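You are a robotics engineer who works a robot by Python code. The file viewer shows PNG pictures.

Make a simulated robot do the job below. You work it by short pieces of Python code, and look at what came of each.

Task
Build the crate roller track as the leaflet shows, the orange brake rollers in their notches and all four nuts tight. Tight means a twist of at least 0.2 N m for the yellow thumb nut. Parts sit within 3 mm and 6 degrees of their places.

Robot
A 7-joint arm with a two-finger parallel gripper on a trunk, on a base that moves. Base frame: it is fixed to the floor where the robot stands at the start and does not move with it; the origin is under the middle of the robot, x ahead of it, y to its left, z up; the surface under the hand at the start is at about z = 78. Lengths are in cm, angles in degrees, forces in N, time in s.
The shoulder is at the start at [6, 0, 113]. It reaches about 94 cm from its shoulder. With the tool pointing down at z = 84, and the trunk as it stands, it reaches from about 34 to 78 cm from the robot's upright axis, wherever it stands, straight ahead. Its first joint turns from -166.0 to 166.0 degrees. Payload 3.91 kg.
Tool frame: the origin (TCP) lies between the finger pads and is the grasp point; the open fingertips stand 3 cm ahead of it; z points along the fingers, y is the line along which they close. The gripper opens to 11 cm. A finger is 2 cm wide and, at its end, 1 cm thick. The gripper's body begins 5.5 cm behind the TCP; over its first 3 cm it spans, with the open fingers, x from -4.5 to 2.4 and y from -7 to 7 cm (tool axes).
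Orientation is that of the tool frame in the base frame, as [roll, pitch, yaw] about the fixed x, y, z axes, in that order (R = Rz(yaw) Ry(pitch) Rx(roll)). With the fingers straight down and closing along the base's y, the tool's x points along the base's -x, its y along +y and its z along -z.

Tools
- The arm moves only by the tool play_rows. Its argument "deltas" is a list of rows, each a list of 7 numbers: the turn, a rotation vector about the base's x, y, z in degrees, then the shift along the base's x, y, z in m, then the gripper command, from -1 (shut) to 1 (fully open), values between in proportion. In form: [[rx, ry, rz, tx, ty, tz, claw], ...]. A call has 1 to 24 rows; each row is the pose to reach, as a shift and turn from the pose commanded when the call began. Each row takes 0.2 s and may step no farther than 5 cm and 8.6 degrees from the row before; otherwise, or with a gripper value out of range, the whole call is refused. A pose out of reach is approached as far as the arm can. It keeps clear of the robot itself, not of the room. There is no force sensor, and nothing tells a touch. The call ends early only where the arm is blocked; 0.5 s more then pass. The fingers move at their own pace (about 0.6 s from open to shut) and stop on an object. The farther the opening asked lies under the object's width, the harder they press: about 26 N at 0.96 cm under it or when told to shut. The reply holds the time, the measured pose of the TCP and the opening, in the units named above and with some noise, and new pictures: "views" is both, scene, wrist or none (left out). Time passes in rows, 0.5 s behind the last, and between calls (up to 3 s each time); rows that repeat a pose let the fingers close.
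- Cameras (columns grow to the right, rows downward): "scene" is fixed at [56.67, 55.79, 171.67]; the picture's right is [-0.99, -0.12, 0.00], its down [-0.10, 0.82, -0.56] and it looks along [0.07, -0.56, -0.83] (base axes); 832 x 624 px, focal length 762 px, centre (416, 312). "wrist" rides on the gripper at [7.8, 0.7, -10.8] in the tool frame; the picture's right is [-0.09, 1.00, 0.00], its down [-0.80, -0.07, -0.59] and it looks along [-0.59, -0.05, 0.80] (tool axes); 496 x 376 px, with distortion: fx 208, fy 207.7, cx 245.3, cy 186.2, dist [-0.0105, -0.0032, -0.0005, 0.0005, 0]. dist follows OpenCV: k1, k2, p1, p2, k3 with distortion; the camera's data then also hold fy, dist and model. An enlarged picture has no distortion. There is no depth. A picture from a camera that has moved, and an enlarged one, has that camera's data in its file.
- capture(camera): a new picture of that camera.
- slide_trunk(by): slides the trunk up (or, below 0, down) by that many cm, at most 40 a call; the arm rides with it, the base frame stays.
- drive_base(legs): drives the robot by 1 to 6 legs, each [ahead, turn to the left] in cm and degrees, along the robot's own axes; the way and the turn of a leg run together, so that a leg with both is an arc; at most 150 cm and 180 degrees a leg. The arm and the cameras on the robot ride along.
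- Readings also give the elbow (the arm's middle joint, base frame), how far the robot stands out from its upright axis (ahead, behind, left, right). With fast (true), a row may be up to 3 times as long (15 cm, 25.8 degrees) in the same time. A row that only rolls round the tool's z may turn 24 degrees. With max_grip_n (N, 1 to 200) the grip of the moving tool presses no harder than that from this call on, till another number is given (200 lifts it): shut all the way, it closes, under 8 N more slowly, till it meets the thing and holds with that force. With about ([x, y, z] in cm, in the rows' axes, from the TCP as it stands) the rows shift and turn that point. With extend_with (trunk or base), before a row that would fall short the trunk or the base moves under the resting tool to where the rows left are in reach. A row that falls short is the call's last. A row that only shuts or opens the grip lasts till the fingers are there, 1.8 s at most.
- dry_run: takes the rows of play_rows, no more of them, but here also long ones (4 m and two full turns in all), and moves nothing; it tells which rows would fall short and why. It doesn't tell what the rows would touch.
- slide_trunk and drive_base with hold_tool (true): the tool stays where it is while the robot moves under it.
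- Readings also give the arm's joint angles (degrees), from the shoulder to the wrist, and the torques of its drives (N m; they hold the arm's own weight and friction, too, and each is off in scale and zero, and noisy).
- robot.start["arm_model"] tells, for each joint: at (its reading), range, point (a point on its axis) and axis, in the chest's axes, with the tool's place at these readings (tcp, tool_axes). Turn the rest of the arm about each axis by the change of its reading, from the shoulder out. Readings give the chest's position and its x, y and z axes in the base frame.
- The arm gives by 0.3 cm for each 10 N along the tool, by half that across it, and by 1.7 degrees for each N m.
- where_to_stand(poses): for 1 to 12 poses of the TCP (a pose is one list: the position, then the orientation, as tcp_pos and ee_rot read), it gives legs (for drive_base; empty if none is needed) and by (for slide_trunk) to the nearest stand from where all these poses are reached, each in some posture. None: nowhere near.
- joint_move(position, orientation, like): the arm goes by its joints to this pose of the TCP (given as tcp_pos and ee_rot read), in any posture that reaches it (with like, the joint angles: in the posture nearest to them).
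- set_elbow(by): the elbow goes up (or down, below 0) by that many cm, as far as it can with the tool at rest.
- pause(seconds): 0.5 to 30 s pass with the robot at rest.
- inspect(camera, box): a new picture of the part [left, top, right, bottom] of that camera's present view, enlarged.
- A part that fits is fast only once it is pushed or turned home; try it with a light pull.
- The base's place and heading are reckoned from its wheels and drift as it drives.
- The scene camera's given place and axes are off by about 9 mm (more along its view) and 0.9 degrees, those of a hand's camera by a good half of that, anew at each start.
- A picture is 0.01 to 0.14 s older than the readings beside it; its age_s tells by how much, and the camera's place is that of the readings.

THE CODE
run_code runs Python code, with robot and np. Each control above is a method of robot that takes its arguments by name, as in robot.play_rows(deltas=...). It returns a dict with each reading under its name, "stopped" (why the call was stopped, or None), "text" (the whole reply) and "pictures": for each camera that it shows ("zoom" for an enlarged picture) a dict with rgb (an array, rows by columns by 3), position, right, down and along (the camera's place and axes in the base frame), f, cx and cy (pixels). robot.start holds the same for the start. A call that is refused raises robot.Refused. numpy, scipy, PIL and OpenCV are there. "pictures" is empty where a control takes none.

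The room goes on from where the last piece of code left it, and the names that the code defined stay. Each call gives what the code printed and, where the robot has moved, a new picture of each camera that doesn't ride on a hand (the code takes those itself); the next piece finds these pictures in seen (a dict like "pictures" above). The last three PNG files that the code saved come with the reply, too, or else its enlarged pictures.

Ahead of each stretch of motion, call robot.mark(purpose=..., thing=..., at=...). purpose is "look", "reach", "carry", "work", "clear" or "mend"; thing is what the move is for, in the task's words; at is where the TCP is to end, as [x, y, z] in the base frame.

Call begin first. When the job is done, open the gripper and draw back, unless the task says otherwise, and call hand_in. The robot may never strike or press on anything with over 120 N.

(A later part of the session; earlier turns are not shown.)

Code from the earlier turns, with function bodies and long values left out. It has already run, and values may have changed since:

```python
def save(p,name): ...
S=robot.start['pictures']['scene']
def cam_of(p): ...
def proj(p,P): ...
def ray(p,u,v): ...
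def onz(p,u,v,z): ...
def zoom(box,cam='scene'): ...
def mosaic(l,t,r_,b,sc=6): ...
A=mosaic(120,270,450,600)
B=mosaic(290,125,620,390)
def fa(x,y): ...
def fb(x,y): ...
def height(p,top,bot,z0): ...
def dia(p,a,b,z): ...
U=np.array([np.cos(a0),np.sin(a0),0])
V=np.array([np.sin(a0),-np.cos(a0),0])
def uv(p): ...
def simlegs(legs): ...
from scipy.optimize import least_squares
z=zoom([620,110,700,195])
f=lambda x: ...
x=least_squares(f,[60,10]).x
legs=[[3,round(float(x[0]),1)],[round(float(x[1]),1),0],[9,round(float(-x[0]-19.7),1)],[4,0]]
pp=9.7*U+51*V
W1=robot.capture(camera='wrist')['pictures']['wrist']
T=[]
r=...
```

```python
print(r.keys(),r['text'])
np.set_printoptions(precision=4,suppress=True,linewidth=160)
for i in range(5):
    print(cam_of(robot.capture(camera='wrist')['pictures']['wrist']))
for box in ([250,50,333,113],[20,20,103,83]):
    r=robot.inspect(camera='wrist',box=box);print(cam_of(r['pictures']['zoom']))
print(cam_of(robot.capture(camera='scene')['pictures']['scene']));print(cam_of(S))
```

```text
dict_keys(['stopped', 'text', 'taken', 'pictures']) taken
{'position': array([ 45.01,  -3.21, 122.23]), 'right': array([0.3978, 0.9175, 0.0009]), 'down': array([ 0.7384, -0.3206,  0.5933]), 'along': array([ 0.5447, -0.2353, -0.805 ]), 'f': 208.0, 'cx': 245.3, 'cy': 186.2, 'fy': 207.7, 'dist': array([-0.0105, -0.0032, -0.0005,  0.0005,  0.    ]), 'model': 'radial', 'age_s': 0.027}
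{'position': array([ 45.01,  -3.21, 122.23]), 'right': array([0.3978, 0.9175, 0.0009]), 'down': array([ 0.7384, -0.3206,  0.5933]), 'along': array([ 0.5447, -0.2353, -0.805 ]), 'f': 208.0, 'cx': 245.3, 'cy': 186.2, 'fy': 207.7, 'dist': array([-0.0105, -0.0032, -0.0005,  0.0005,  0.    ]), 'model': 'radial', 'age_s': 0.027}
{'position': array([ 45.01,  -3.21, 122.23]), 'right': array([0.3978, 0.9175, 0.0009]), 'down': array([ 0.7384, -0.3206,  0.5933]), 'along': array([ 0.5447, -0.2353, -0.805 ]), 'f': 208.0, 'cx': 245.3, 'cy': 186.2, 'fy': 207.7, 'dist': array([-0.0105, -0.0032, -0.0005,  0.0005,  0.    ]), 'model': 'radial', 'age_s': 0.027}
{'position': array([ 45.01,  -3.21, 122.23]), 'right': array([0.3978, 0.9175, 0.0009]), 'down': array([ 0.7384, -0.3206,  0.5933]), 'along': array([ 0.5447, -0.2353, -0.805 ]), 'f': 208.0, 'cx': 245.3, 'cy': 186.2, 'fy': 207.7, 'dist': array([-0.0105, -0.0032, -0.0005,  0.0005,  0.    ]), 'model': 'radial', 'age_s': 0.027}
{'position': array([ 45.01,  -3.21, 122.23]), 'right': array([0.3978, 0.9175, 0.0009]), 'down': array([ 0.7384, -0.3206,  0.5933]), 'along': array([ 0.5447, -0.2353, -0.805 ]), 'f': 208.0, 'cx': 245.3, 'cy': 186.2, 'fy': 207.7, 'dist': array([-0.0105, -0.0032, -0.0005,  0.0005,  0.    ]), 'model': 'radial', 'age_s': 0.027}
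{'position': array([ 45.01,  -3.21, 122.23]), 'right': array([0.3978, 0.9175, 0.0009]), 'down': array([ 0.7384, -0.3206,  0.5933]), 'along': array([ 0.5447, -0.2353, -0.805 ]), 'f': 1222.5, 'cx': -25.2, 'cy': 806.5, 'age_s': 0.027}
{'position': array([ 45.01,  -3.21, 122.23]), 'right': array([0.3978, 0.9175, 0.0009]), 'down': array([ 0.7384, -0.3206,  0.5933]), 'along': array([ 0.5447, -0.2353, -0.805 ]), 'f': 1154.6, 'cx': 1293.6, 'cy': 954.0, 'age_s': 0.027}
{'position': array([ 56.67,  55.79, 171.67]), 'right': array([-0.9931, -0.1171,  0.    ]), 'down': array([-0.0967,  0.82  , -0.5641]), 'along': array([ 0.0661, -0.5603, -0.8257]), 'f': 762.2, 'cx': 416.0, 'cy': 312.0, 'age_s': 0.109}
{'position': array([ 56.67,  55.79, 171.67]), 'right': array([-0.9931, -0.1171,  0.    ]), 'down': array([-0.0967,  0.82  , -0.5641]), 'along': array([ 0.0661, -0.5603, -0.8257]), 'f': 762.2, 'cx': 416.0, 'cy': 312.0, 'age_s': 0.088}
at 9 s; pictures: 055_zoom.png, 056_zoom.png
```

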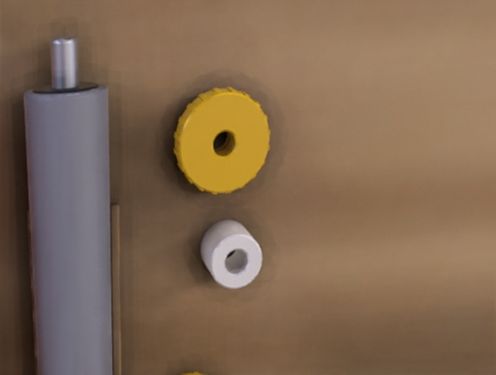

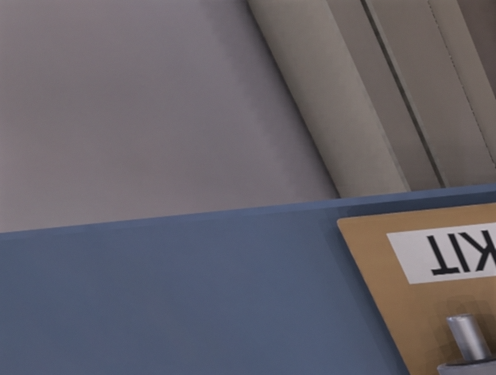

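```python
lib=r'''
import numpy as np, cv2
from PIL import Image, ImageDraw
from scipy.spatial.transform import Rotation as Rot
from scipy.optimize import least_squares, minimize
def mview(cam,l,t,r_,b,F=None):
    Wd,Ht=(832,624) if cam=='scene' else (496,376)
    f0,cx0,cy0=(762.2,416,312) if cam=='scene' else (208,245.3,186.2)
    F=F or 6*f0; sc=F/f0
    tw,th=(138,104) if cam=='scene' else (80,60)
    W=int((r_-l)*sc);H=int((b-t)*sc)
    cx=(cx0-l)*sc;cy=(cy0-t)*sc
    out=np.zeros((H,W,3),np.float32);wt=np.zeros((H,W),np.float32)
    xx,yy=np.meshgrid((np.arange(W)+.5-cx)/F,(np.arange(H)+.5-cy)/F)
    l=int(np.floor(l));t=int(np.floor(t))
    for y0 in range(t-3,int(b)+1,th-10):
        for x0 in range(l-3,int(r_)+1,tw-10):
            x1=min(max(0,x0),Wd-tw);y1=min(max(0,y0),Ht-th)
            z=robot.inspect(camera=cam,box=[x1,y1,x1+tw,y1+th])['pictures']['zoom']
            mx=(xx*z['f']+z['cx']-.5).astype(np.float32);my=(yy*z['f']+z['cy']-.5).astype(np.float32)
            m=np.clip(np.minimum(np.minimum(mx-1,Wd-2-mx),np.minimum(my-1,Ht-2-my))/20,0,1).astype(np.float32)
            out+=cv2.remap(z['rgb'],mx,my,cv2.INTER_CUBIC)*m[...,None];wt+=m
    rgb=np.clip(out/np.maximum(wt,1e-6)[...,None],0,255).astype(np.uint8)
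    Rn=np.stack([z['right'],z['down'],z['along']],1);u_,_,v_=np.linalg.svd(Rn)
    return dict(cam=cam,rgb=rgb,f=F,cx=cx,cy=cy,pn=np.array(z['position'],float),Rn=u_@v_)
CAL=dict(s=np.zeros(6),w=np.zeros(6))
def pose_of(v,cal=None):
    cal=cal or CAL
    c=cal['s' if v['cam']=='scene' else 'w']
    return v['pn']+v['Rn']@c[:3], v['Rn']@Rot.from_rotvec(np.radians(c[3:])).as_matrix()
def pj(v,P,cal=None):
    p,R=pose_of(v,cal);Q=(np.atleast_2d(np.array(P,float))-p)@R
    return np.stack([v['cx']+v['f']*Q[:,0]/Q[:,2],v['cy']+v['f']*Q[:,1]/Q[:,2]],-1)
def rayv(v,q,cal=None):
    p,R=pose_of(v,cal);d=R@np.array([(q[0]-v['cx'])/v['f'],(q[1]-v['cy'])/v['f'],1]);return p,d/np.linalg.norm(d)
def atz(v,q,z,cal=None):
    p,d=rayv(v,q,cal);return p+d*(z-p[2])/d[2]
def tri(obs):
    A=np.zeros((3,3));b=np.zeros(3)
    for v,q in obs:
        p,d=rayv(v,q);M=np.eye(3)-np.outer(d,d);A+=M;b+=M@p
    X=np.linalg.solve(A,b)
    return X,[round(float(np.linalg.norm(np.cross(X-rayv(v,q)[0],rayv(v,q)[1]))),3) for v,q in obs]
def rect(v,P0,half,res=0.01,ex=(1,0,0),ey=(0,1,0)):
    hx,hy=(half,half) if np.isscalar(half) else half
    nx=int(round(2*hx/res));ny=int(round(2*hy/res))
    gx=(np.arange(nx)+.5)*res-hx;gy=(np.arange(ny)+.5)*res-hy
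    X,Y=np.meshgrid(gx,gy)
    P=np.array(P0,float)+X.reshape(-1,1)*np.array(ex)-Y.reshape(-1,1)*np.array(ey)
    q=pj(v,P).astype(np.float32)-.5
    return cv2.remap(v['rgb'],q[:,0].reshape(ny,nx),q[:,1].reshape(ny,nx),cv2.INTER_CUBIC)
def fitc(v,P0,r0,dr=0.05,srch=0.15,res=0.01):
    from scipy.ndimage import map_coordinates,gaussian_filter
    half=round(r0+dr+srch+0.15,2)
    im=rect(v,P0,half,res);g=gaussian_filter(im.astype(float),(1.5,1.5,0))
    gy,gx=np.gradient(g,axis=(0,1))
    th=np.linspace(0,2*np.pi,90,endpoint=False);c,s=np.cos(th),np.sin(th);n=im.shape[0]
    def score(x):
        u=n/2-.5+(x[0]+x[2]*c)/res;w=n/2-.5+(x[1]+x[2]*s)/res
        d=[map_coordinates(gx[...,k],[w,u],order=1)*c+map_coordinates(gy[...,k],[w,u],order=1)*s for k in range(3)]
        return -np.mean(np.sqrt(np.linalg.norm(d,axis=0)))
    G=np.arange(-srch,srch+1e-6,0.03)
    best=min(((score((a,b,r)),a,b,r) for a in G for b in G for r in np.linspace(r0-dr,r0+dr,3)))
    o=minimize(score,best[1:],method='Nelder-Mead',options=dict(xatol=1e-3,fatol=1e-4,initial_simplex=np.array(best[1:])+np.vstack([np.zeros(3),np.eye(3)*.015])))
    x=o.x;P=np.array(P0,float)+[x[0],-x[1],0]
    im=im.copy()
    for k in range(0,90,3): cv2.circle(im,(int(round(n/2-.5+(x[0]+x[2]*c[k])/res)),int(round(n/2-.5+(x[1]+x[2]*s[k])/res))),1,(255,0,0),-1)
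    return pj(v,P)[0],P,x[2],im
def sheet(ims,name,sz=240,cols=6,labels=None):
    rows=(len(ims)+cols-1)//cols;o=np.zeros((rows*sz,cols*sz,3),np.uint8)
    for i,m in enumerate(ims):
        m=cv2.resize(m,(sz,sz),interpolation=cv2.INTER_CUBIC)
        if labels: cv2.putText(m,str(labels[i]),(3,14),0,.5,(0,255,0),1)
        o[i//cols*sz:(i//cols+1)*sz,i%cols*sz:(i%cols+1)*sz]=m
    Image.fromarray(o).save(name)
def patch(v,q,h=30,sz=240,cross=True):
    k=2*h/sz;g=(np.arange(sz)+.5)*k-h-.5
    X,Y=np.meshgrid((g+q[0]).astype(np.float32),(g+q[1]).astype(np.float32))
    m=cv2.remap(v['rgb'],X,Y,cv2.INTER_CUBIC)
    if cross:
        c=sz//2
        for a,b in((-14,-4),(4,14)):
            cv2.line(m,(c+a,c),(c+b,c),(255,0,0),1);cv2.line(m,(c,c+a),(c,c+b),(255,0,0),1)
    return m
def sv(v,name,pts=None,lines=None):
    im=v['rgb'].copy()
    if lines is not None:
        for L in lines:
            q=pj(v,L)-.5;cv2.polylines(im,[np.round(q*16).astype(np.int32)],False,(0,255,0),1,cv2.LINE_AA,4)
    if pts is not None:
        for q in pj(v,pts)-.5: cv2.circle(im,tuple(int(a) for a in np.round(q*16)),40,(255,0,0),-1,cv2.LINE_AA,4)
    Image.fromarray(im).save(name)
'''
exec(lib)
SV0=mview('scene',100,120,640,610)
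WV1=mview('wrist',60,40,496,215)
Image.fromarray(WV1['rgb'][:,:1400]).save('a.png');Image.fromarray(WV1['rgb'][:,1200:]).save('b.png')
SG1=mview('scene',470,60,610,240);sv(SG1,'c.png')
```

```text
at 9 s; pictures: a.png, b.png, c.png
```

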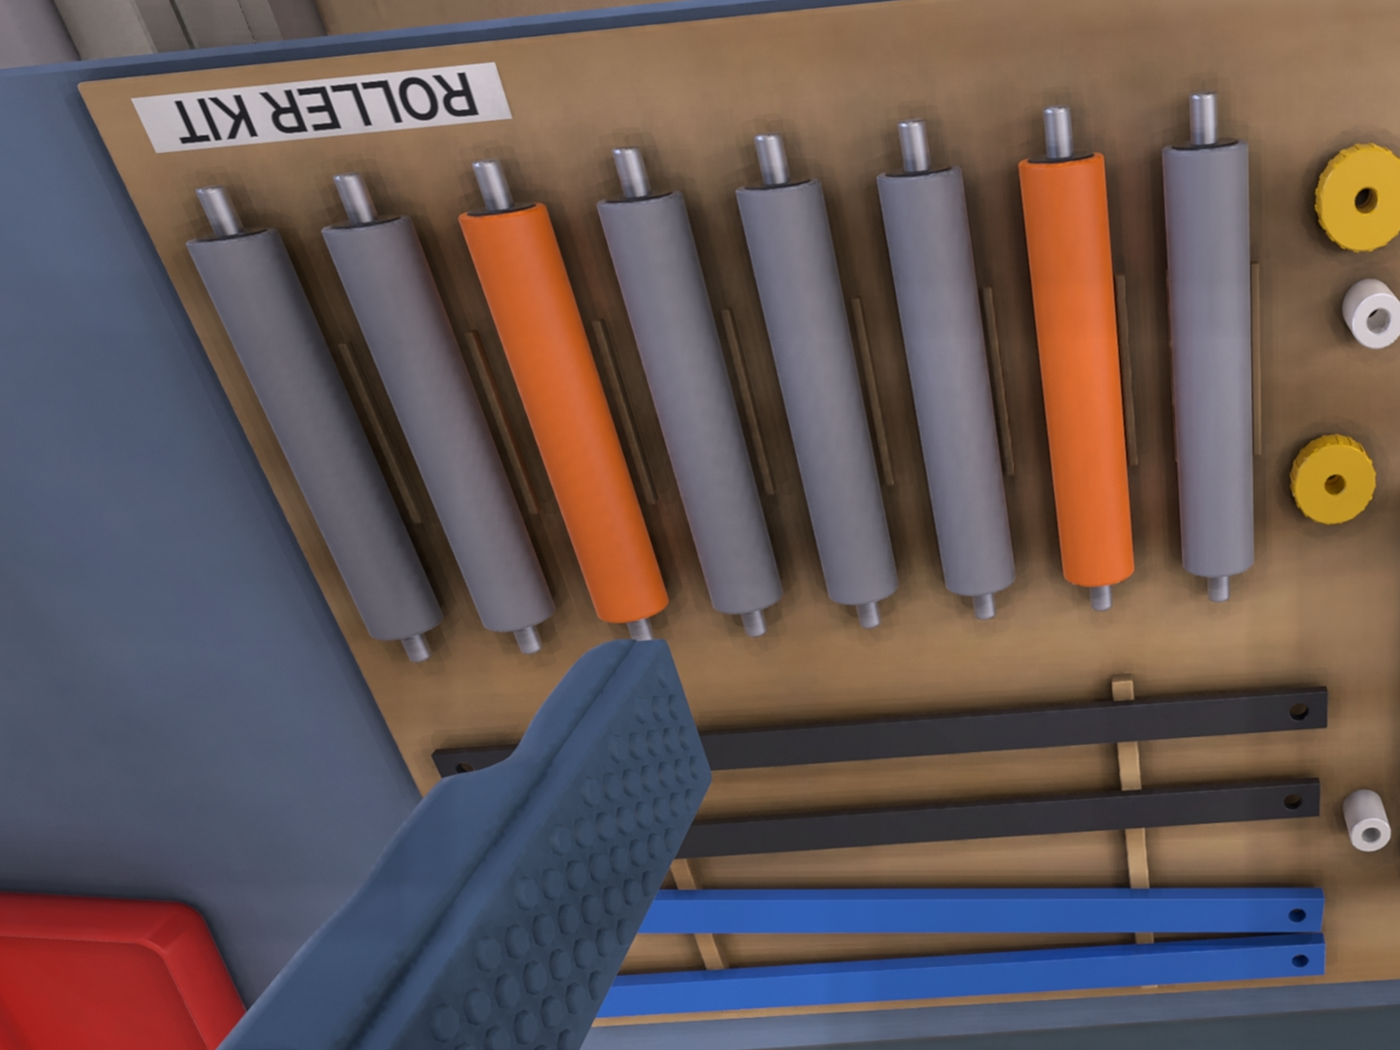

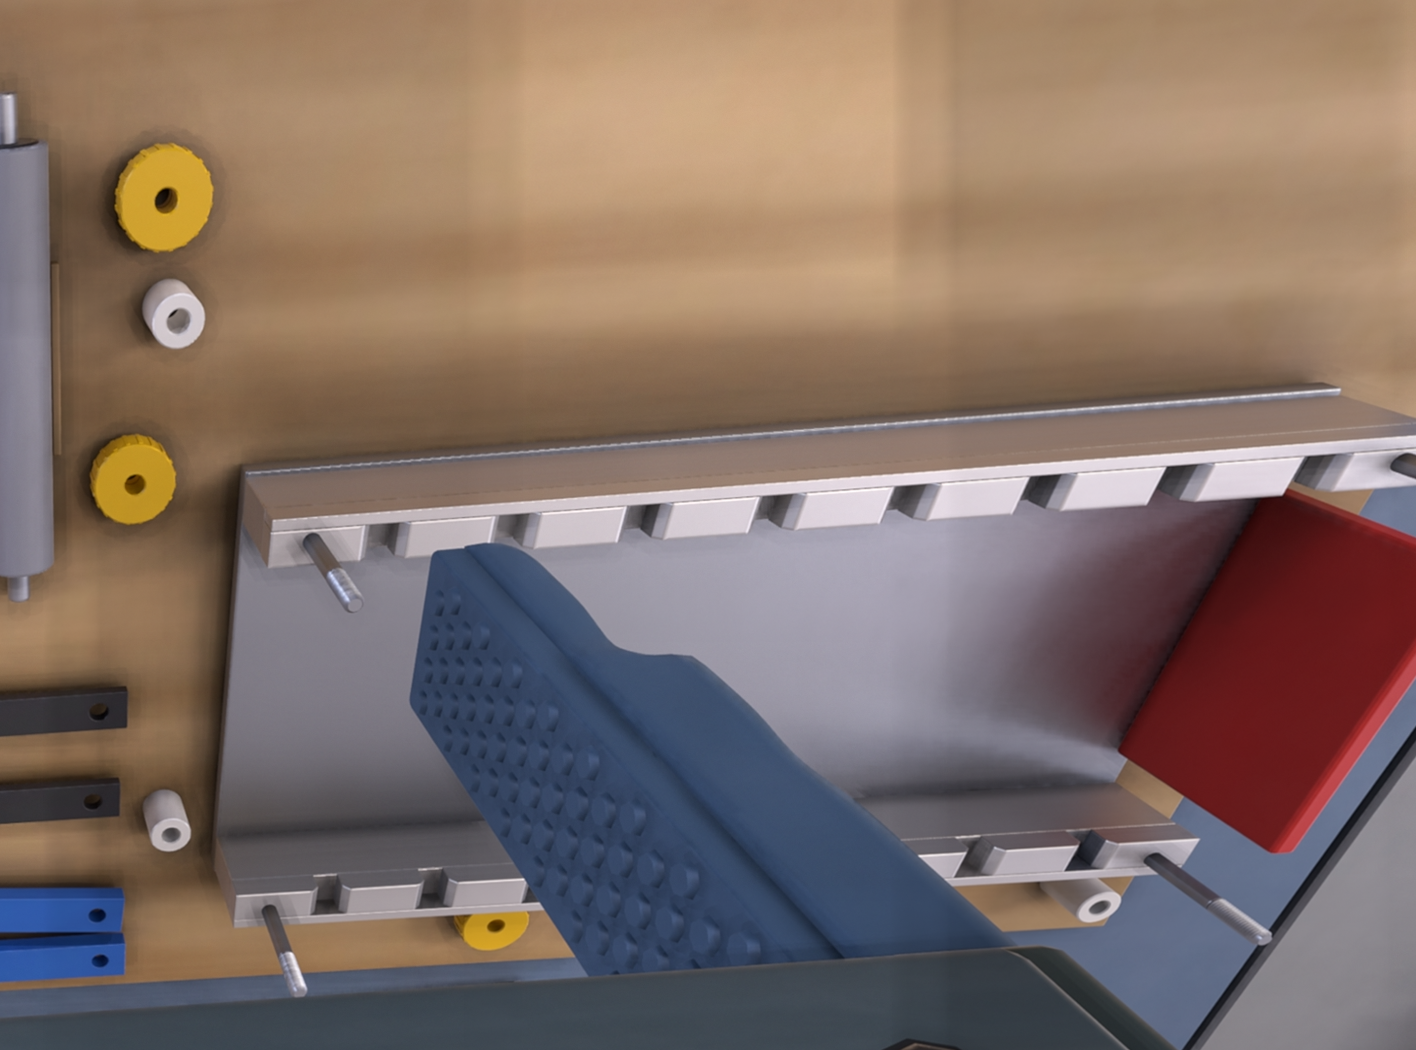

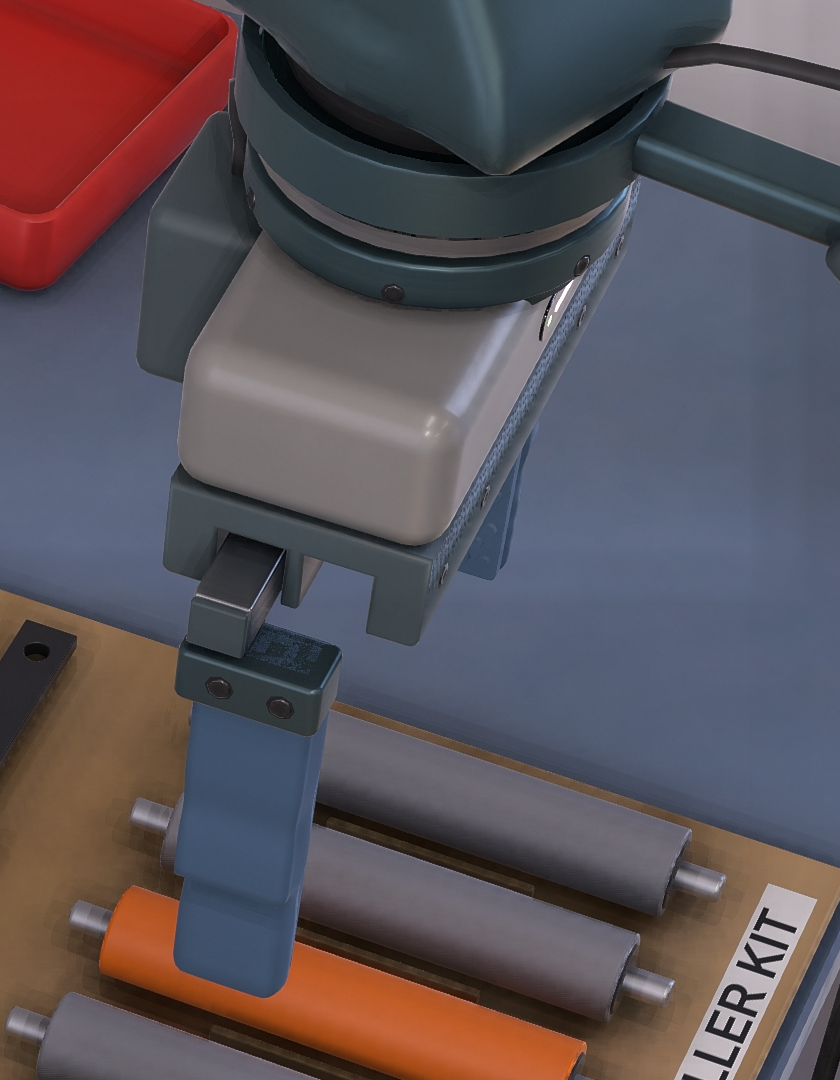

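```python
def sB(x,y): return np.array([x+(290-100)*6-2.5,y+(125-120)*6-2.5])
def sA(x,y): return np.array([x*1980/1932+(120-100)*6-2.5,y*1980/1932+(270-120)*6-2.5])
# name:(scene q, wrist q, z, r)
circ=dict(nutA=(sB(889,1270),(1334,484),79.1,.31),nutB=(sB(1204,1425),(1366,200),79.1,.31),nutC=(sA(813,577),(1695,926),79.1,.31),nutD=(sA(466,1066),None,79.1,.31),
 spA=(sB(340,1098),(1371,834),80.1,.37),spB=(sB(1071,1374),(1378,320),80.1,.37),spC=(sA(638,769),None,80.1,.37),spD=(sA(153,1452),(2300,907),80.1,.37),
 k1h=(sB(584,1114),(1298,710),79.2,.36),k2h=(sB(443,1049),(1293,801),79.2,.36),b1h=(sB(244,969),(1297,915),79.5,.36),b2h=(sB(154,938),(1299,960),79.5,.36),
 k1l=(sB(1119,263),None,79.2,.36),k2l=(sB(991,214),None,79.2,.36),b1l=(sB(889,181),None,79.5,.36),b2l=(sB(731,129),None,79.5,.36))
OBS=[];ims=[];lab=[]
for n,(qs,qw,z,r0) in circ.items():
    for v,q in ((SV0,qs),(WV1,qw)):
        if q is None: continue
        q2,P,rr,im=fitc(v,atz(v,q,z),r0,srch=.12)
        OBS.append((n,v,q2,1.0));ims.append(im);lab.append(f'{n} {v["cam"][0]} {rr:.3f}')
sheet(ims,'a.png',200,7,lab)
man=dict(s0=(sB(753,1222),(1554,604)),s1=(sB(170,984),(1498,990)),s2=(sA(951,1647),None),s3=(sA(307,1312),(2464,937)),
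 bc=(sB(1931,485),(79,85)),l1=(sB(1899,513),(131,98)),l2=(sB(1851,496),(156,153)),l3=(sB(1765,793),(495,62)),l4=(sB(1718,775),(511,118)),
 c0o=(sB(811,1310),(1470,520)),c1i=(sB(249,1078),(1435,896)),c3i=(sA(362,1473),(2399,838)),c3o=(sA(301,1442),(2378,867)))
ims=[];lab=[]
for n,(qs,qw) in man.items():
    for v,q in ((SV0,qs),(WV1,qw)):
        if q is None: continue
        ims.append(patch(v,q,20,200));lab.append(f'{n} {v["cam"][0]}')
sheet(ims,'b.png',200,7,lab)
```

```text
at 9 s; pictures: a.png, b.png
```

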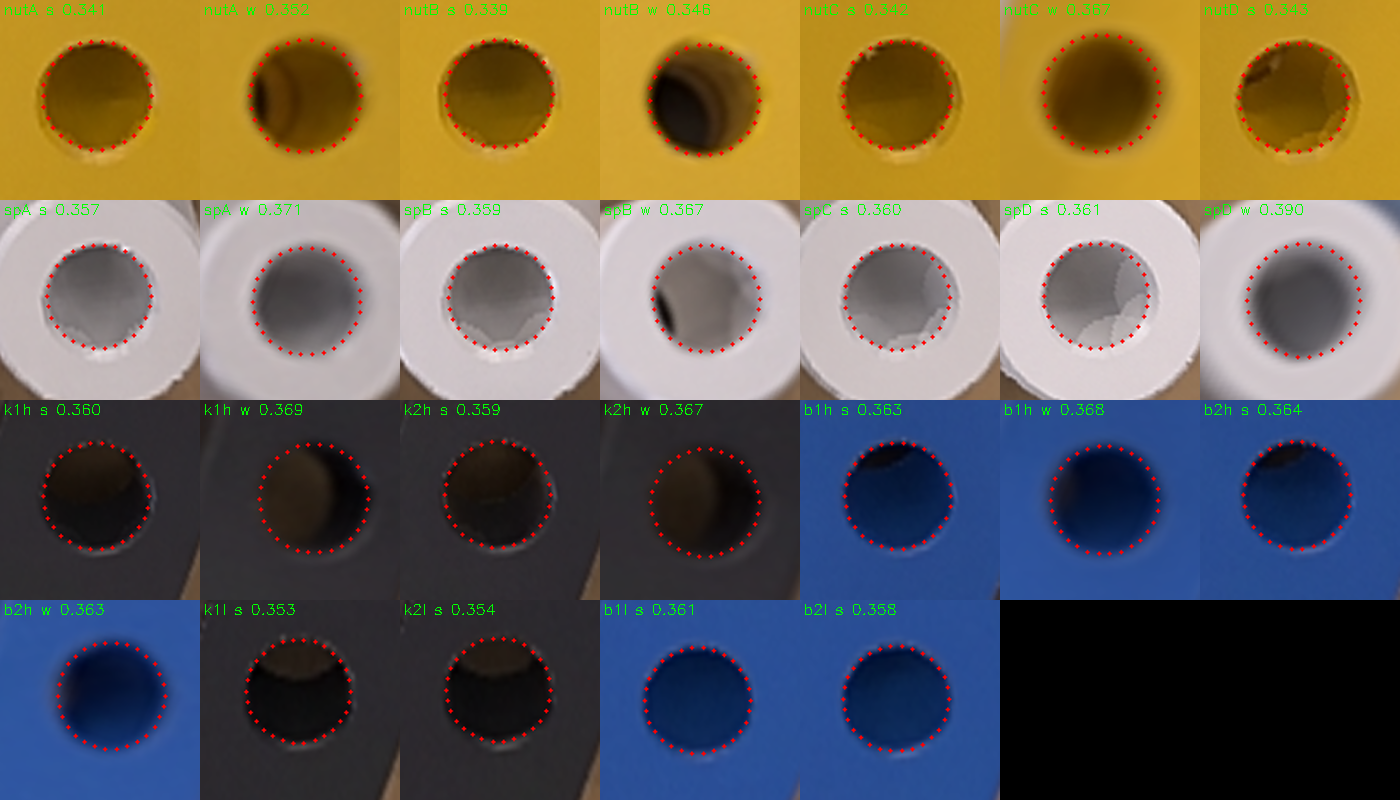

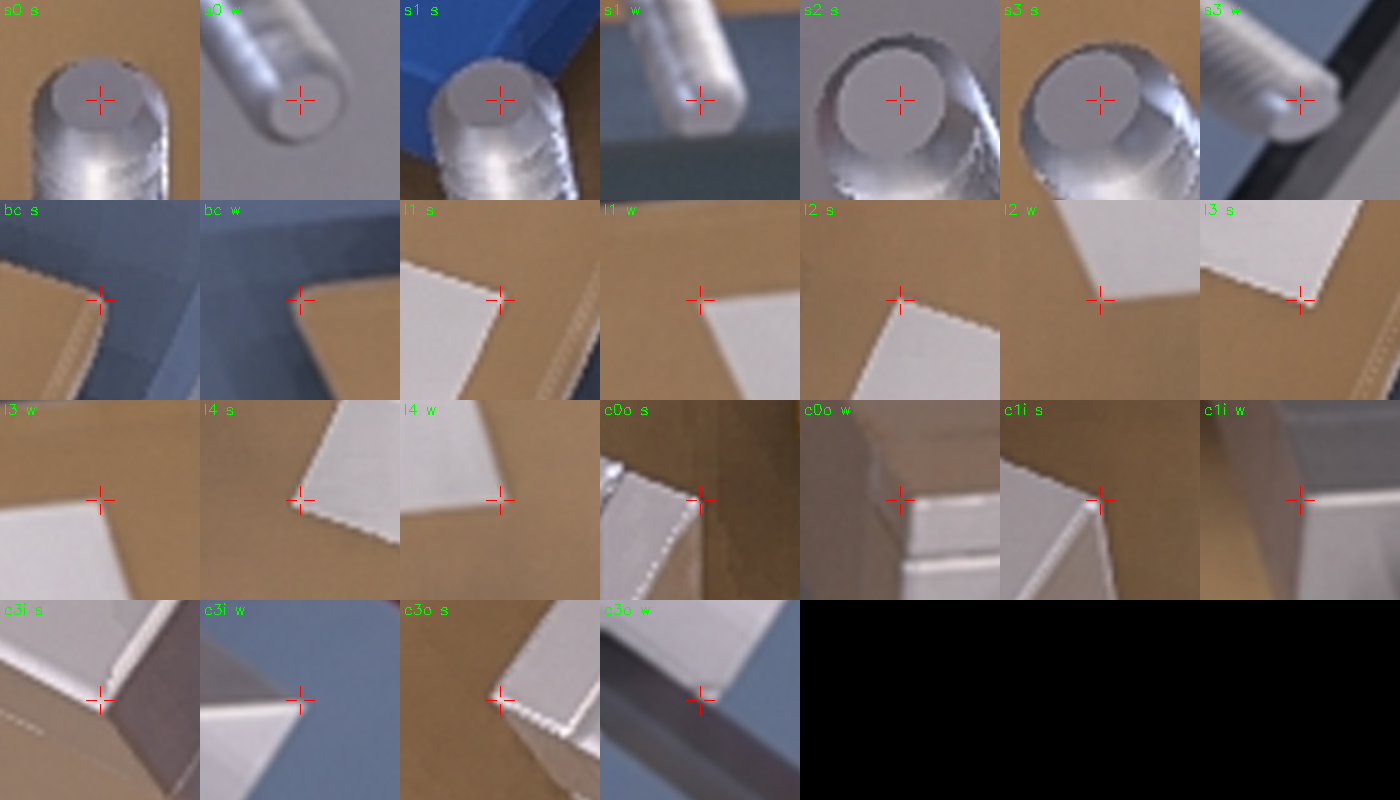

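```python
cor={'s0s':(-.5,-1.3),'s0w':(.4,1),'s1s':(-2.3,-1.4),'s1w':(1.2,3),'s2s':(-1.7,.2),'s3s':(-2.5,0),'s3w':(1.2,3),'l1s':(.8,-.6),'l1w':(0,.4),'l3s':(2.4,1.4),'l4s':(-1.6,1),'l4w':(2,0),'c0ow':(2.6,0),'c1is':(-.6,.4),'c1iw':(1.6,-.4),'c3is':(.6,2),'c3iw':(1.6,1),'c3os':(-1.6,-.6)}
for n,(qs,qw) in man.items():
    if n=='bc':continue
    for v,q in ((SV0,qs),(WV1,qw)):
        if q is not None: OBS.append((n,v,np.array(q,float)+cor.get(n+v['cam'][0],(0,0)),1.5))
def mountR(a,b):
    a,b=np.radians([a,b]);r=np.array([-np.sin(a),np.cos(a),0]);al=np.array([-np.sin(b)*np.cos(a),-np.sin(b)*np.sin(a),np.cos(b)])
    return np.stack([r,np.cross(al,r),al],1)
MR=mountR(5.03,36.43);MP=np.array([7.83,0.69,-10.84])
def toolof(v):
    R=v['Rn']@MR.T;return v['pn']-R@MP,R
GROUP=lambda n:{'nut':'nut'}.get(n[:3]) or ('sp' if n[:2]=='sp' else 'k' if n[0]=='k' else 'b' if n[0]=='b' else 'stud' if n[0]=='s' else 'lab' if n[0]=='l' else 'top' if n[0]=='c' else n)
Z0=dict(nut=79.1,sp=80.1,k=79.2,b=79.5,stud=87.5,lab=78,top=82.6)
# tool-fixed observations: (view, wrist view giving tool pose, side, xsign, opening, q, sigma)
FO=[(WV1,WV1,-1,1,11.0,(667,640),4),(WV1,WV1,-1,-1,11.0,(712,777),4),(WV1,WV1,1,1,11.0,(1633,551),4),(WV1,WV1,1,-1,11.0,(1609,707),4),
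    (SG1,WV1,-1,1,11.0,(494,581),4)]
def bundle(verbose=True,posesig=(0.02,0.03)):
    names=sorted({o[0] for o in OBS});groups=sorted({GROUP(n) for n in names})
    wv=[];
    for o in OBS:
        if o[1]['cam']=='wrist' and not any(o[1] is w for w in wv): wv.append(o[1])
    P0={}
    for n in names:
        o=[o for o in OBS if o[0]==n][0];P0[n]=atz(o[1],o[2],Z0.get(GROUP(n),80))
    x0=np.concatenate([CAL['s'],CAL['w'],[0.95,3.0],[Z0.get(g,80) for g in groups]]+[P0[n][:2] for n in names]+[np.zeros(6*len(wv))])
    ng=len(groups);nn=len(names)
    def unpack(x):
        cal=dict(s=x[:6],w=x[6:12]);zs=dict(zip(groups,x[14:14+ng]))
        P={n:np.array([*x[14+ng+2*i:16+ng+2*i],zs[GROUP(n)]]) for i,n in enumerate(names)}
        return cal,zs,P,x[14+ng+2*nn:].reshape(-1,6)
    def res(x,detail=False):
        cal,zs,P,E=unpack(x);r=[]
        cals={id(w):dict(w=cal['w']+e) for w,e in zip(wv,E)}
        for n,v,q,s in OBS: r.append((pj(v,P[n],cals.get(id(v),cal))[0]-q)/s)
        for v,w,sd,xs,op,q,s in FO:
            p,R=toolof(w);r.append((pj(v,p+R@[xs*x[12],sd*op/2,x[13]],cal)[0]-q)/s)
        if detail: return r
        r.append(x[:6]/[1.5,1.5,1.5,1.3,1.3,1.3]);r.append(x[6:12]/[.4,.4,.4,.5,.5,.5]);r.append([(x[12]-.95)/.05,(x[13]-2.97)/.05])
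        r.append((E/np.repeat(posesig,3)).ravel())
        if 's3' in P:
            r.append([(np.linalg.norm(P['s0']-P['s3'])-np.linalg.norm(P['s1']-P['s2']))/.02,(np.linalg.norm(P['s0']-P['s2'])-np.linalg.norm(P['s1']-P['s3']))/.02,(np.linalg.norm(P['s0']-P['s1'])-np.linalg.norm(P['s2']-P['s3']))/.02])
            L=np.linalg.norm(P['s0']-P['s2'])
            r.append([(np.linalg.norm(P[k+'h']-P[k+'l'])-L)/.03 for k in('k1','k2','b1','b2')])
        return np.concatenate(r)
    o=least_squares(res,x0,loss='soft_l1',f_scale=2)
    cal,zs,P,E=unpack(o.x);CAL.update(s=cal['s'].copy(),w=cal['w'].copy());Z0.update(zs)
    sd=np.sqrt(np.diag(np.linalg.inv(o.jac.T@o.jac)))
    if verbose:
        print('s',cal['s'],sd[:6]);print('w',cal['w'],sd[6:12]);print('finger',o.x[12:14]);print({k:round(float(v),2) for k,v in zs.items()},sd[14:14+ng].round(2));print('E',E.round(3))
        d=res(o.x,True)
        print('rms',np.sqrt(np.mean(np.square(d))),[(a[0],a[1]['cam'][0],e.round(1).tolist()) for a,e in zip(OBS,d) if np.abs(e).max()>2],[e.round(1).tolist() for e in d[len(OBS):]])
    return P
PT=bundle()
for n,p in PT.items(): print(n,p.round(2),uv(p).round(2))
print(np.linalg.norm(PT['s0']-PT['s2']),np.linalg.norm(PT['s0']-PT['s1']))
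```

```text
s [-0.0966  0.8296  0.3706  0.8216 -0.5933 -0.0106] [0.3607 0.2641 0.9282 0.0916 0.1857 0.2033]
w [-0.2896  0.542   1.0337 -0.006  -0.4355  0.1762] [0.0464 0.0603 0.0722 0.1634 0.1588 0.189 ]
finger [0.9583 2.9654]
{'b': 80.52, 'k': 80.21, 'lab': 79.17, 'nut': 80.58, 'sp': 81.18, 'stud': 88.76, 'top': 83.97} [0.48 0.48 0.51 0.47 0.47 0.37 0.43]
E [[-0.     0.001 -0.     0.    -0.001 -0.001]]
rms 0.3618814316056707 [('c3o', 'w', [0.2, 3.2])] [[-0.1, -0.5], [0.3, 0.2], [-0.1, 0.6], [-0.2, -0.3], [-0.1, -0.2]]
b1h [78.54 -9.98 80.52] [17.08 77.31 80.52]
b1l [ 65.64 -39.65  80.52] [-15.2   75.17  80.52]
b2h [ 80.95 -10.67  80.52] [17.24 79.81 80.52]
b2l [ 70.34 -41.23  80.52] [-15.11  80.13  80.52]
c0o [63.17  0.54 83.97] [21.8  59.29 83.97]
c1i [77.02 -4.32 83.97] [21.89 73.97 83.97]
c3i [88.58 28.61 83.97] [56.8  73.75 83.97]
c3o [90.02 28.1  83.97] [56.8  75.28 83.97]
k1h [69.56 -6.82 80.21] [17.02 67.79 80.21]
k1l [ 58.95 -37.38  80.21] [-15.32  68.1   80.21]
k2h [73.29 -8.34 80.21] [16.85 71.81 80.21]
k2l [ 62.68 -38.9   80.21] [-15.5   72.12  80.21]
l1 [ 37.3  -31.45  79.17] [-17.04  45.72  79.17]
l2 [ 38.6  -31.91  79.17] [-17.03  47.1   79.17]
l3 [ 40.87 -21.15  79.17] [-6.14 45.61 79.17]
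l4 [ 42.18 -21.61  79.17] [-6.12 47.   79.17]
nutA [61.7  -2.94 80.58] [18.03 59.08 80.58]
nutB [54.05  0.47 80.58] [18.66 50.73 80.58]
nutC [85.72  5.21 80.58] [33.8  78.95 80.58]
nutD [90.27 18.33 80.58] [47.69 78.81 80.58]
s0 [64.34  1.48 88.76] [23.08 60.07 88.76]
s1 [78.19 -3.38 88.76] [23.17 74.75 88.76]
s2 [75.05 32.   88.76] [55.43 59.87 88.76]
s3 [88.9  27.14 88.76] [55.52 74.55 88.76]
spA [75.35 -5.93 81.18] [19.82 72.94 81.18]
spB [57.21 -0.2  81.18] [19.1  53.93 81.18]
spC [88.26 10.98 81.18] [40.09 79.39 81.18]
spD [94.04 27.8  81.18] [57.87 79.17 81.18]
32.34899004207052 14.680937933277363
at 9 s; pictures: none, as the robot has not moved
```

```python
lib2=r'''
from scipy.spatial.transform import Slerp
def Rdown(yaw): return Rot.from_euler('xyz',[180,0,yaw],degrees=True).as_matrix()
def claw(op): return float(np.clip(op/11.0*2-1,-1,1))
LOG=[]
def meas():
    z=robot.capture(camera='wrist')['pictures']['wrist']
    Rn=np.stack([z['right'],z['down'],z['along']],1);u_,_,v_=np.linalg.svd(Rn)
    return toolof(dict(Rn=u_@v_,pn=np.array(z['position'],float)))
def eul(R): return Rot.from_matrix(R).as_euler('xyz',degrees=True)
def play(poses,show=True,**kw):
    """poses: list of (p,R,opening); split in calls of 24"""
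    out=None
    for i in range(0,len(poses),24):
        part=poses[i:i+24];rows=[]
        for p,R,op in part:
            rv=np.degrees(Rot.from_matrix(R@CMD['R'].T).as_rotvec())
            rows.append([*map(float,rv),*map(float,(np.array(p)-CMD['p'])/100),claw(op)])
        out=robot.play_rows(deltas=rows,**kw)
        CMD.update(p=np.array(part[-1][0],float),R=part[-1][1],op=part[-1][2])
        if out['stopped']:
            print('STOPPED',out['text']);raise RuntimeError('stopped')
    p,R=meas();LOG.append(dict(r={k:v for k,v in out.items() if k not in('pictures','text')},p=p,R=R,cp=CMD['p'].copy(),cR=CMD['R'].copy()))
    if show: print('t',out['time_s'],'tcp',out['tcp_pos'],'cam',p.round(2),'err',(p-CMD['p']).round(2),'rerr',np.degrees(Rot.from_matrix(R@CMD['R'].T).as_rotvec()).round(2),'open',out['opening'],'\n   q',out['joint angles'],'tau',out['joint torques'])
    return out
def path(wps,vmax=4.6,wmax=8.0,blend=4.0,acc=1.6,vend=0.5,start=None):
    """wps: (p,R,opening). opening of a waypoint is commanded on the leg that leads to it. Rounded corners, eased ends."""
    st=start or (CMD['p'],CMD['R'],CMD['op'])
    P=[np.array(st[0],float)]+[np.array(w[0],float) for w in wps];Rs=[st[1]]+[w[1] for w in wps];ops=[w[2] for w in wps]
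    n=len(wps);sl=Slerp(np.arange(n+1),Rot.from_matrix(Rs))
    lin=lambda t:P[min(int(t),n-1)]+(P[min(int(t),n-1)+1]-P[min(int(t),n-1)])*(t-min(int(t),n-1))
    Ls=[max(np.linalg.norm(P[i+1]-P[i]),1e-6) for i in range(n)]
    bl=blend if hasattr(blend,'__len__') else [blend]*(n-1)
    ts=np.linspace(0,n,400*n+1);Q=np.array([lin(t) for t in ts])
    for i in range(1,n):
        a=min(bl[i-1]/Ls[i-1],.5);b=min(bl[i-1]/Ls[i],.5)
        if a<=0: continue
        m=(ts>i-a)&(ts<i+b);s=((ts[m]-(i-a))/(a+b))[:,None]
        Q[m]=(1-s)**2*lin(i-a)+2*s*(1-s)*P[i]+s**2*lin(i+b)
    RR=sl(ts);da=np.degrees((RR[1:]*RR[:-1].inv()).magnitude())
    ds=np.maximum(np.linalg.norm(np.diff(Q,axis=0),axis=1),da*vmax/wmax)+1e-9
    s=np.r_[0,np.cumsum(ds)];L=s[-1]
    v=np.minimum(vmax,np.minimum(np.sqrt(.8**2+2*acc*s),np.sqrt(vend**2+2*acc*.6*(L-s))))
    T=np.r_[0,np.cumsum(ds/((v[1:]+v[:-1])/2))];N=max(1,int(np.ceil(T[-1])))
    tt=np.interp(np.arange(1,N+1)*T[-1]/N,T,ts)
    return [(np.array([np.interp(t,ts,Q[:,k]) for k in range(3)]),sl(min(t,n)).as_matrix(),ops[min(max(int(np.ceil(t-1e-9))-1,0),n-1)]) for t in tt]
def mark(purpose,thing,at): robot.mark(purpose=purpose,thing=thing,at=[round(float(a),2) for a in at])
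def Z(p,z): return np.array([p[0],p[1],z],float)
'''
exec(lib2)
p,R=meas();CMD=dict(p=p,R=R,op=11.0);print(p,eul(R))
ends=[((1277,326),(1803,497)),((1218,426),(1752,604)),((1155,527),(1699,712)),((1093,634),(1644,825)),((1027,744),(1586,944)),((959,859),(1527,1067)),((889,978),(1465,1194)),((815,1101),(1401,1325))]
RO=[]
for q in ends:
    a=atz(SV0,sB(*q[0]),80.4);b=atz(SV0,sB(*q[1]),80.4);RO.append(((a+b)/2,np.degrees(np.arctan2(*(a-b)[1::-1]))));print(RO[-1],np.linalg.norm(a-b))
c,ang=RO[7]
tgt=Z(c,91)
mark('reach','grey roller',Z(c,82.8))
pp=path([(tgt,Rdown(180+ang),3.3)]);print(len(pp))
r=play(pp)
WV2=mview('wrist',60,0,496,215)
Image.fromarray(WV2['rgb'][:,:1400]).save('a.png');Image.fromarray(WV2['rgb'][:,1000:]).save('b.png')
```

```text
[ 52.2188  -6.3253 111.3848] [179.9457  -0.0333 161.5939]
(array([ 47.2761, -32.9202,  80.4   ]), np.float64(-18.39711647034367)) 15.09166960896038
(array([ 48.6358, -28.9459,  80.4   ]), np.float64(-18.472172786558986)) 15.110381177120798
(array([ 50.0261, -25.0637,  80.4   ]), np.float64(-18.4321715291095)) 15.175378493387877
(array([ 51.3717, -21.1266,  80.4   ]), np.float64(-18.357551691118264)) 15.140781141244327
(array([ 52.7518, -17.1733,  80.4   ]), np.float64(-18.552542620772)) 15.156161916825589
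(array([ 54.1101, -13.2167,  80.4   ]), np.float64(-18.54614620676232)) 15.170398434468966
(array([55.4701, -9.2781, 80.4   ]), np.float64(-18.541545955284125)) 15.153148884811994
(array([56.842, -5.362, 80.4  ]), np.float64(-18.423733476028833)) 15.171337649009441
8
t 11.2 tcp [56.65, -5.3, 90.99] cam [56.68 -5.52 91.08] err [-0.16 -0.16  0.08] rerr [-0.07 -0.12  0.01] open 3.25 
   q [17.2, 32.0, -1.0, 128.5, 1.5, 19.5, -19.5] tau [-0.08, -15.99, 0.03, -4.06, 0.0, -0.07, 0.0]
at 11 s; pictures: scene, a.png, b.png
```

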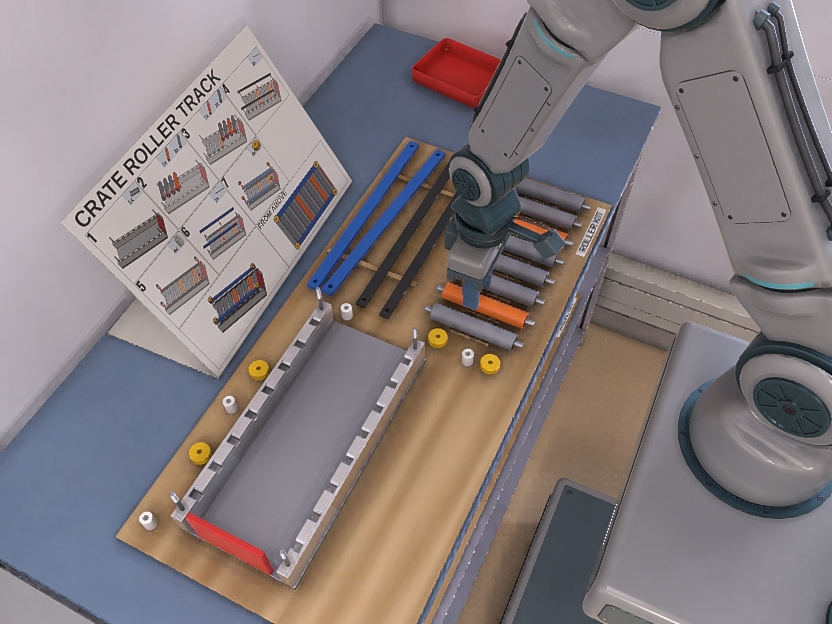

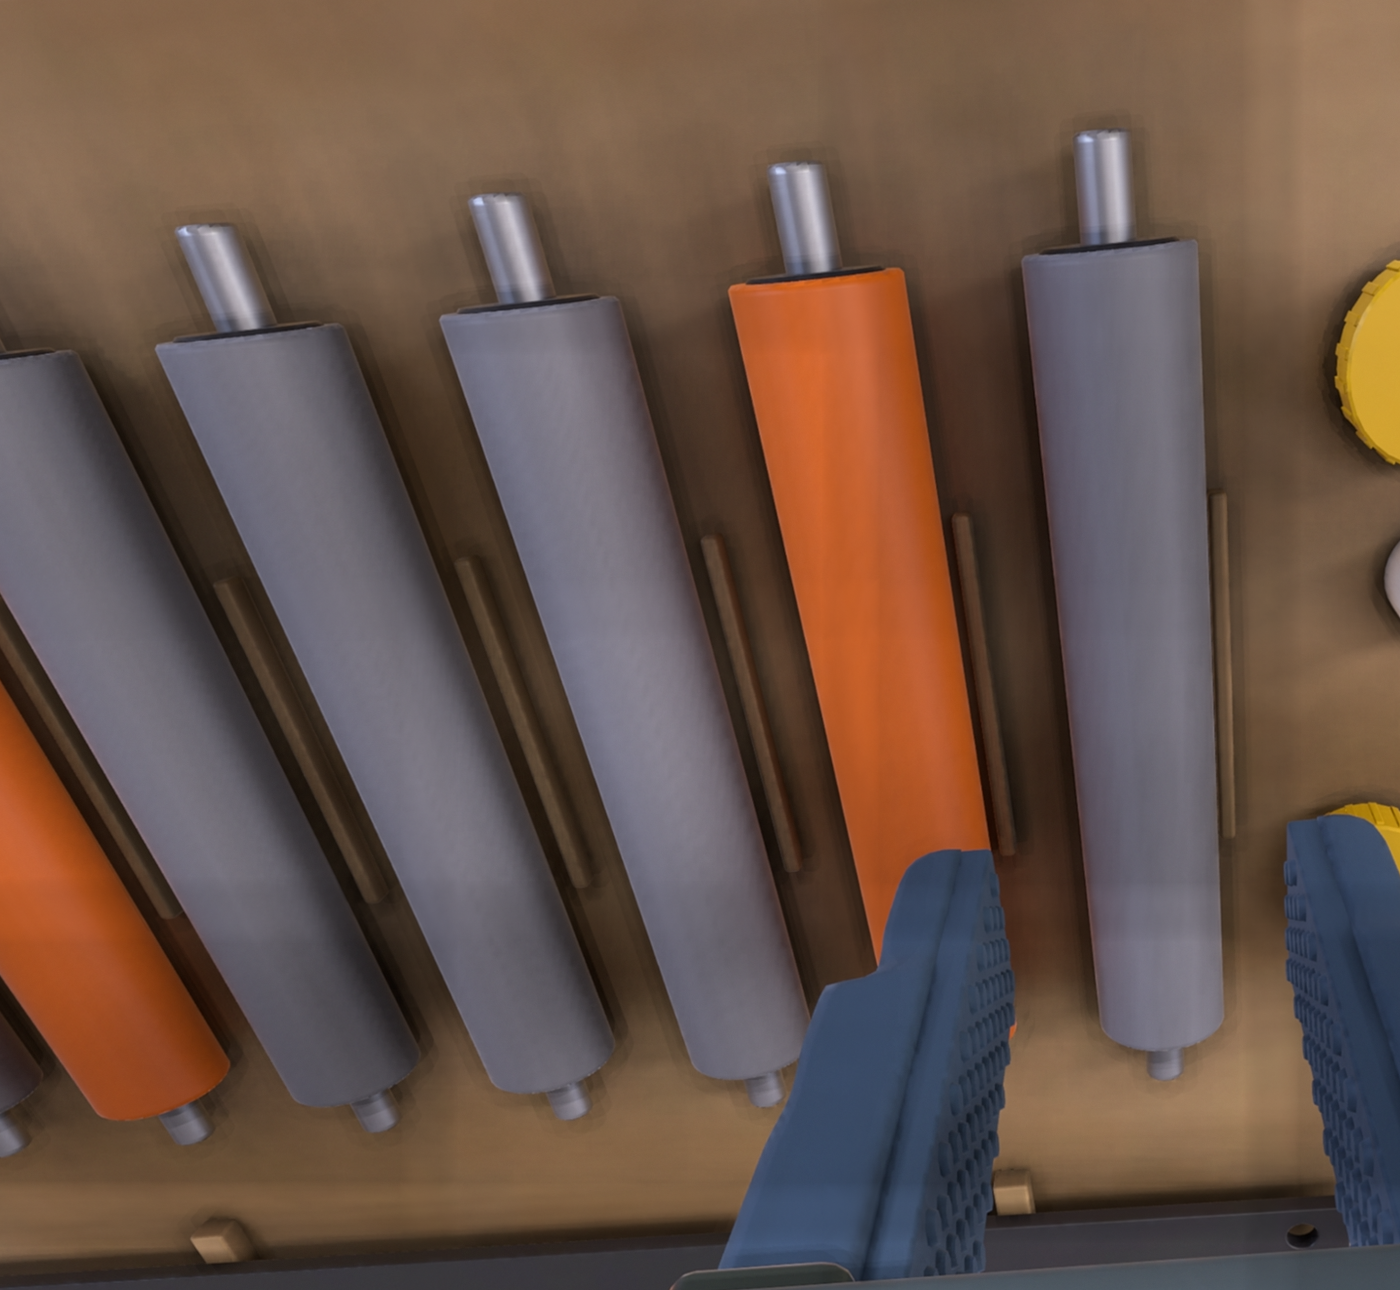

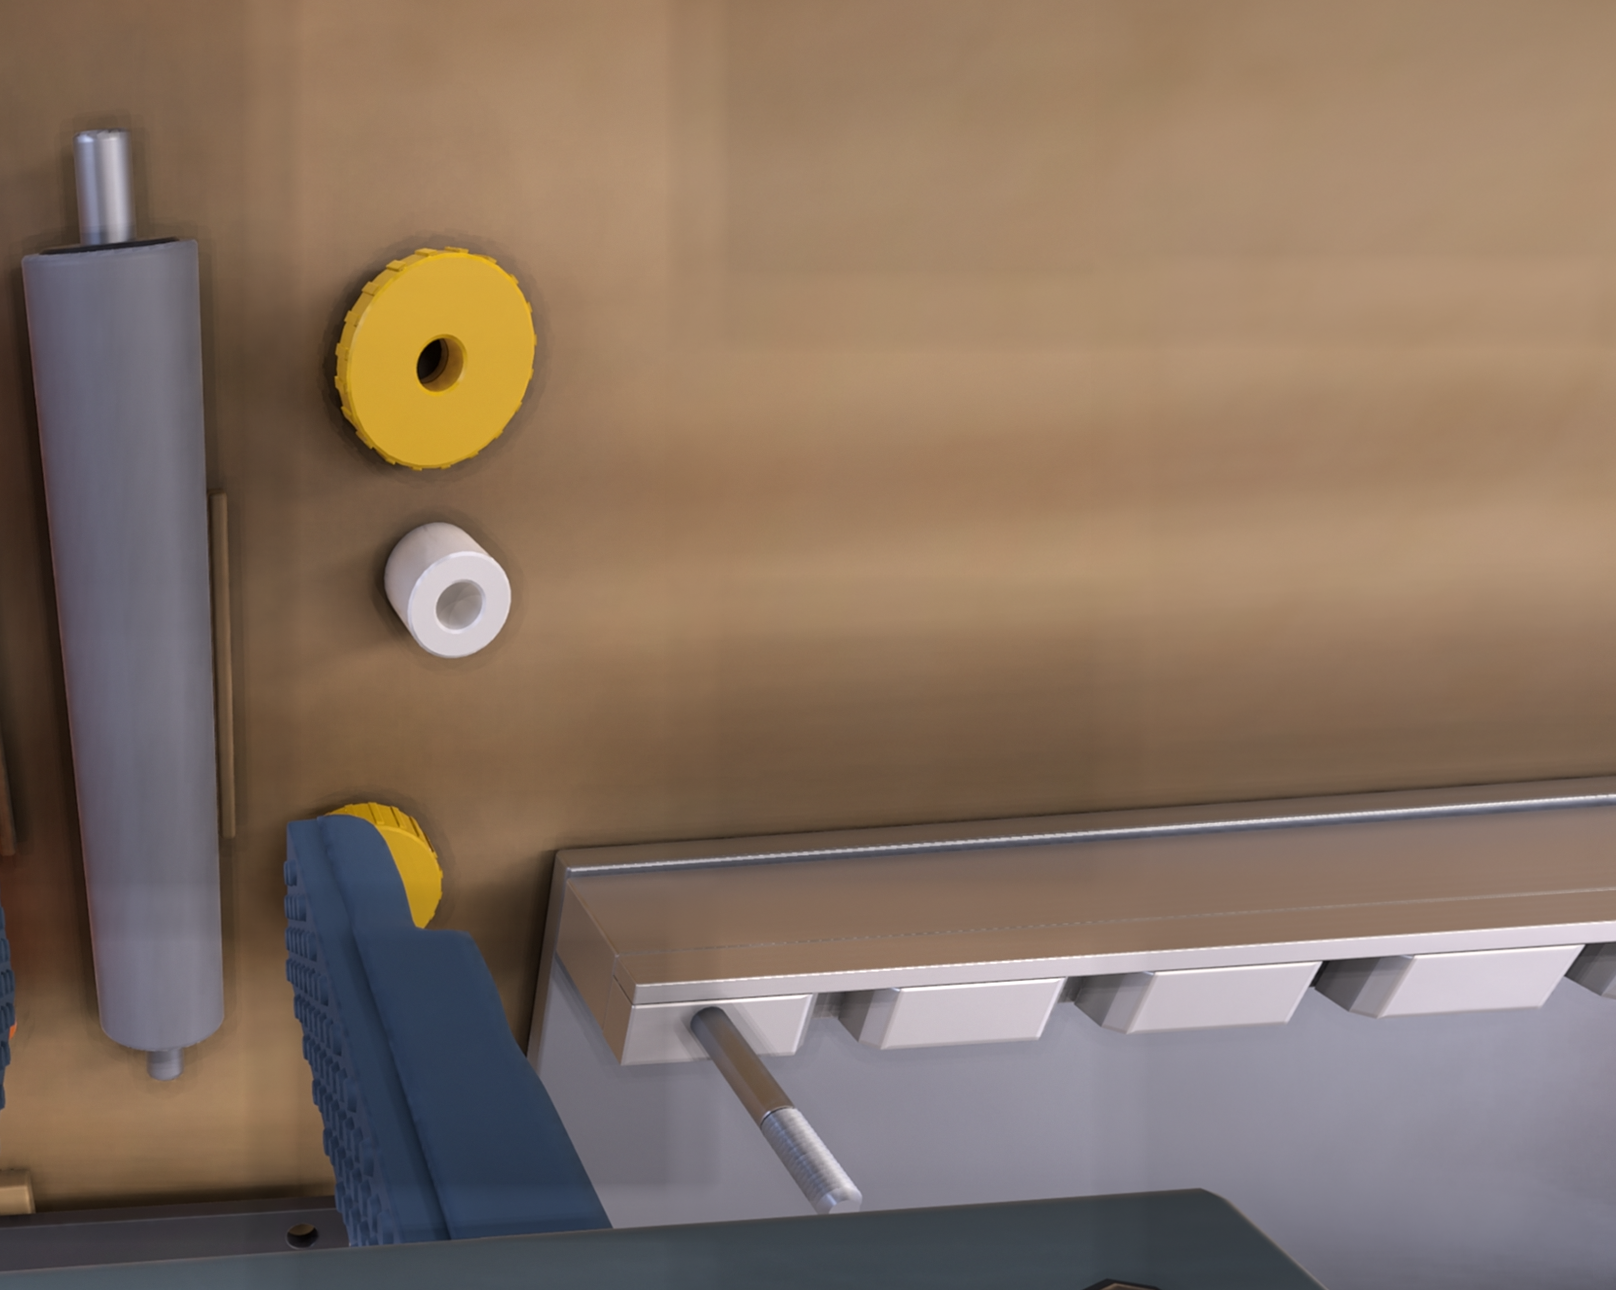

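```python
ims=[];lab=[]
for n,q,r0 in (('nutB',(1441,363),.34),('spB',(1459,605),.36),('k1h',(1302,1235),.36)):
    print(n,pj(WV2,PT[n])[0]-q)
    q2,P,rr,im=fitc(WV2,atz(WV2,q,PT[n][2]),r0,srch=.09);OBS.append((n,WV2,q2,1.0));ims.append(im);lab.append(f'{n} {rr:.3f}')
for n,q in (('s0',(1846,1207)),('c0o',(1636,986)),('f',(991,850)),('f',(1288,822))):
    ims.append(patch(WV2,q,20,200));lab.append(n)
sheet(ims,'a.png',200,7,lab)
SG2=mview('scene',420,220,540,330);sv(SG2,'b.png')
Image.fromarray(rect(SV0,(PT['s0']+PT['s3'])/2*[1,1,0]+[0,0,Z0['top']],(19,9.5),0.02,ex=U,ey=-V)).save('c.png')
```

```text
nutB [8.573  2.1729]
spB [8.9418 2.3203]
k1h [5.1275 3.3656]
at 11 s; pictures: a.png, b.png, c.png
```

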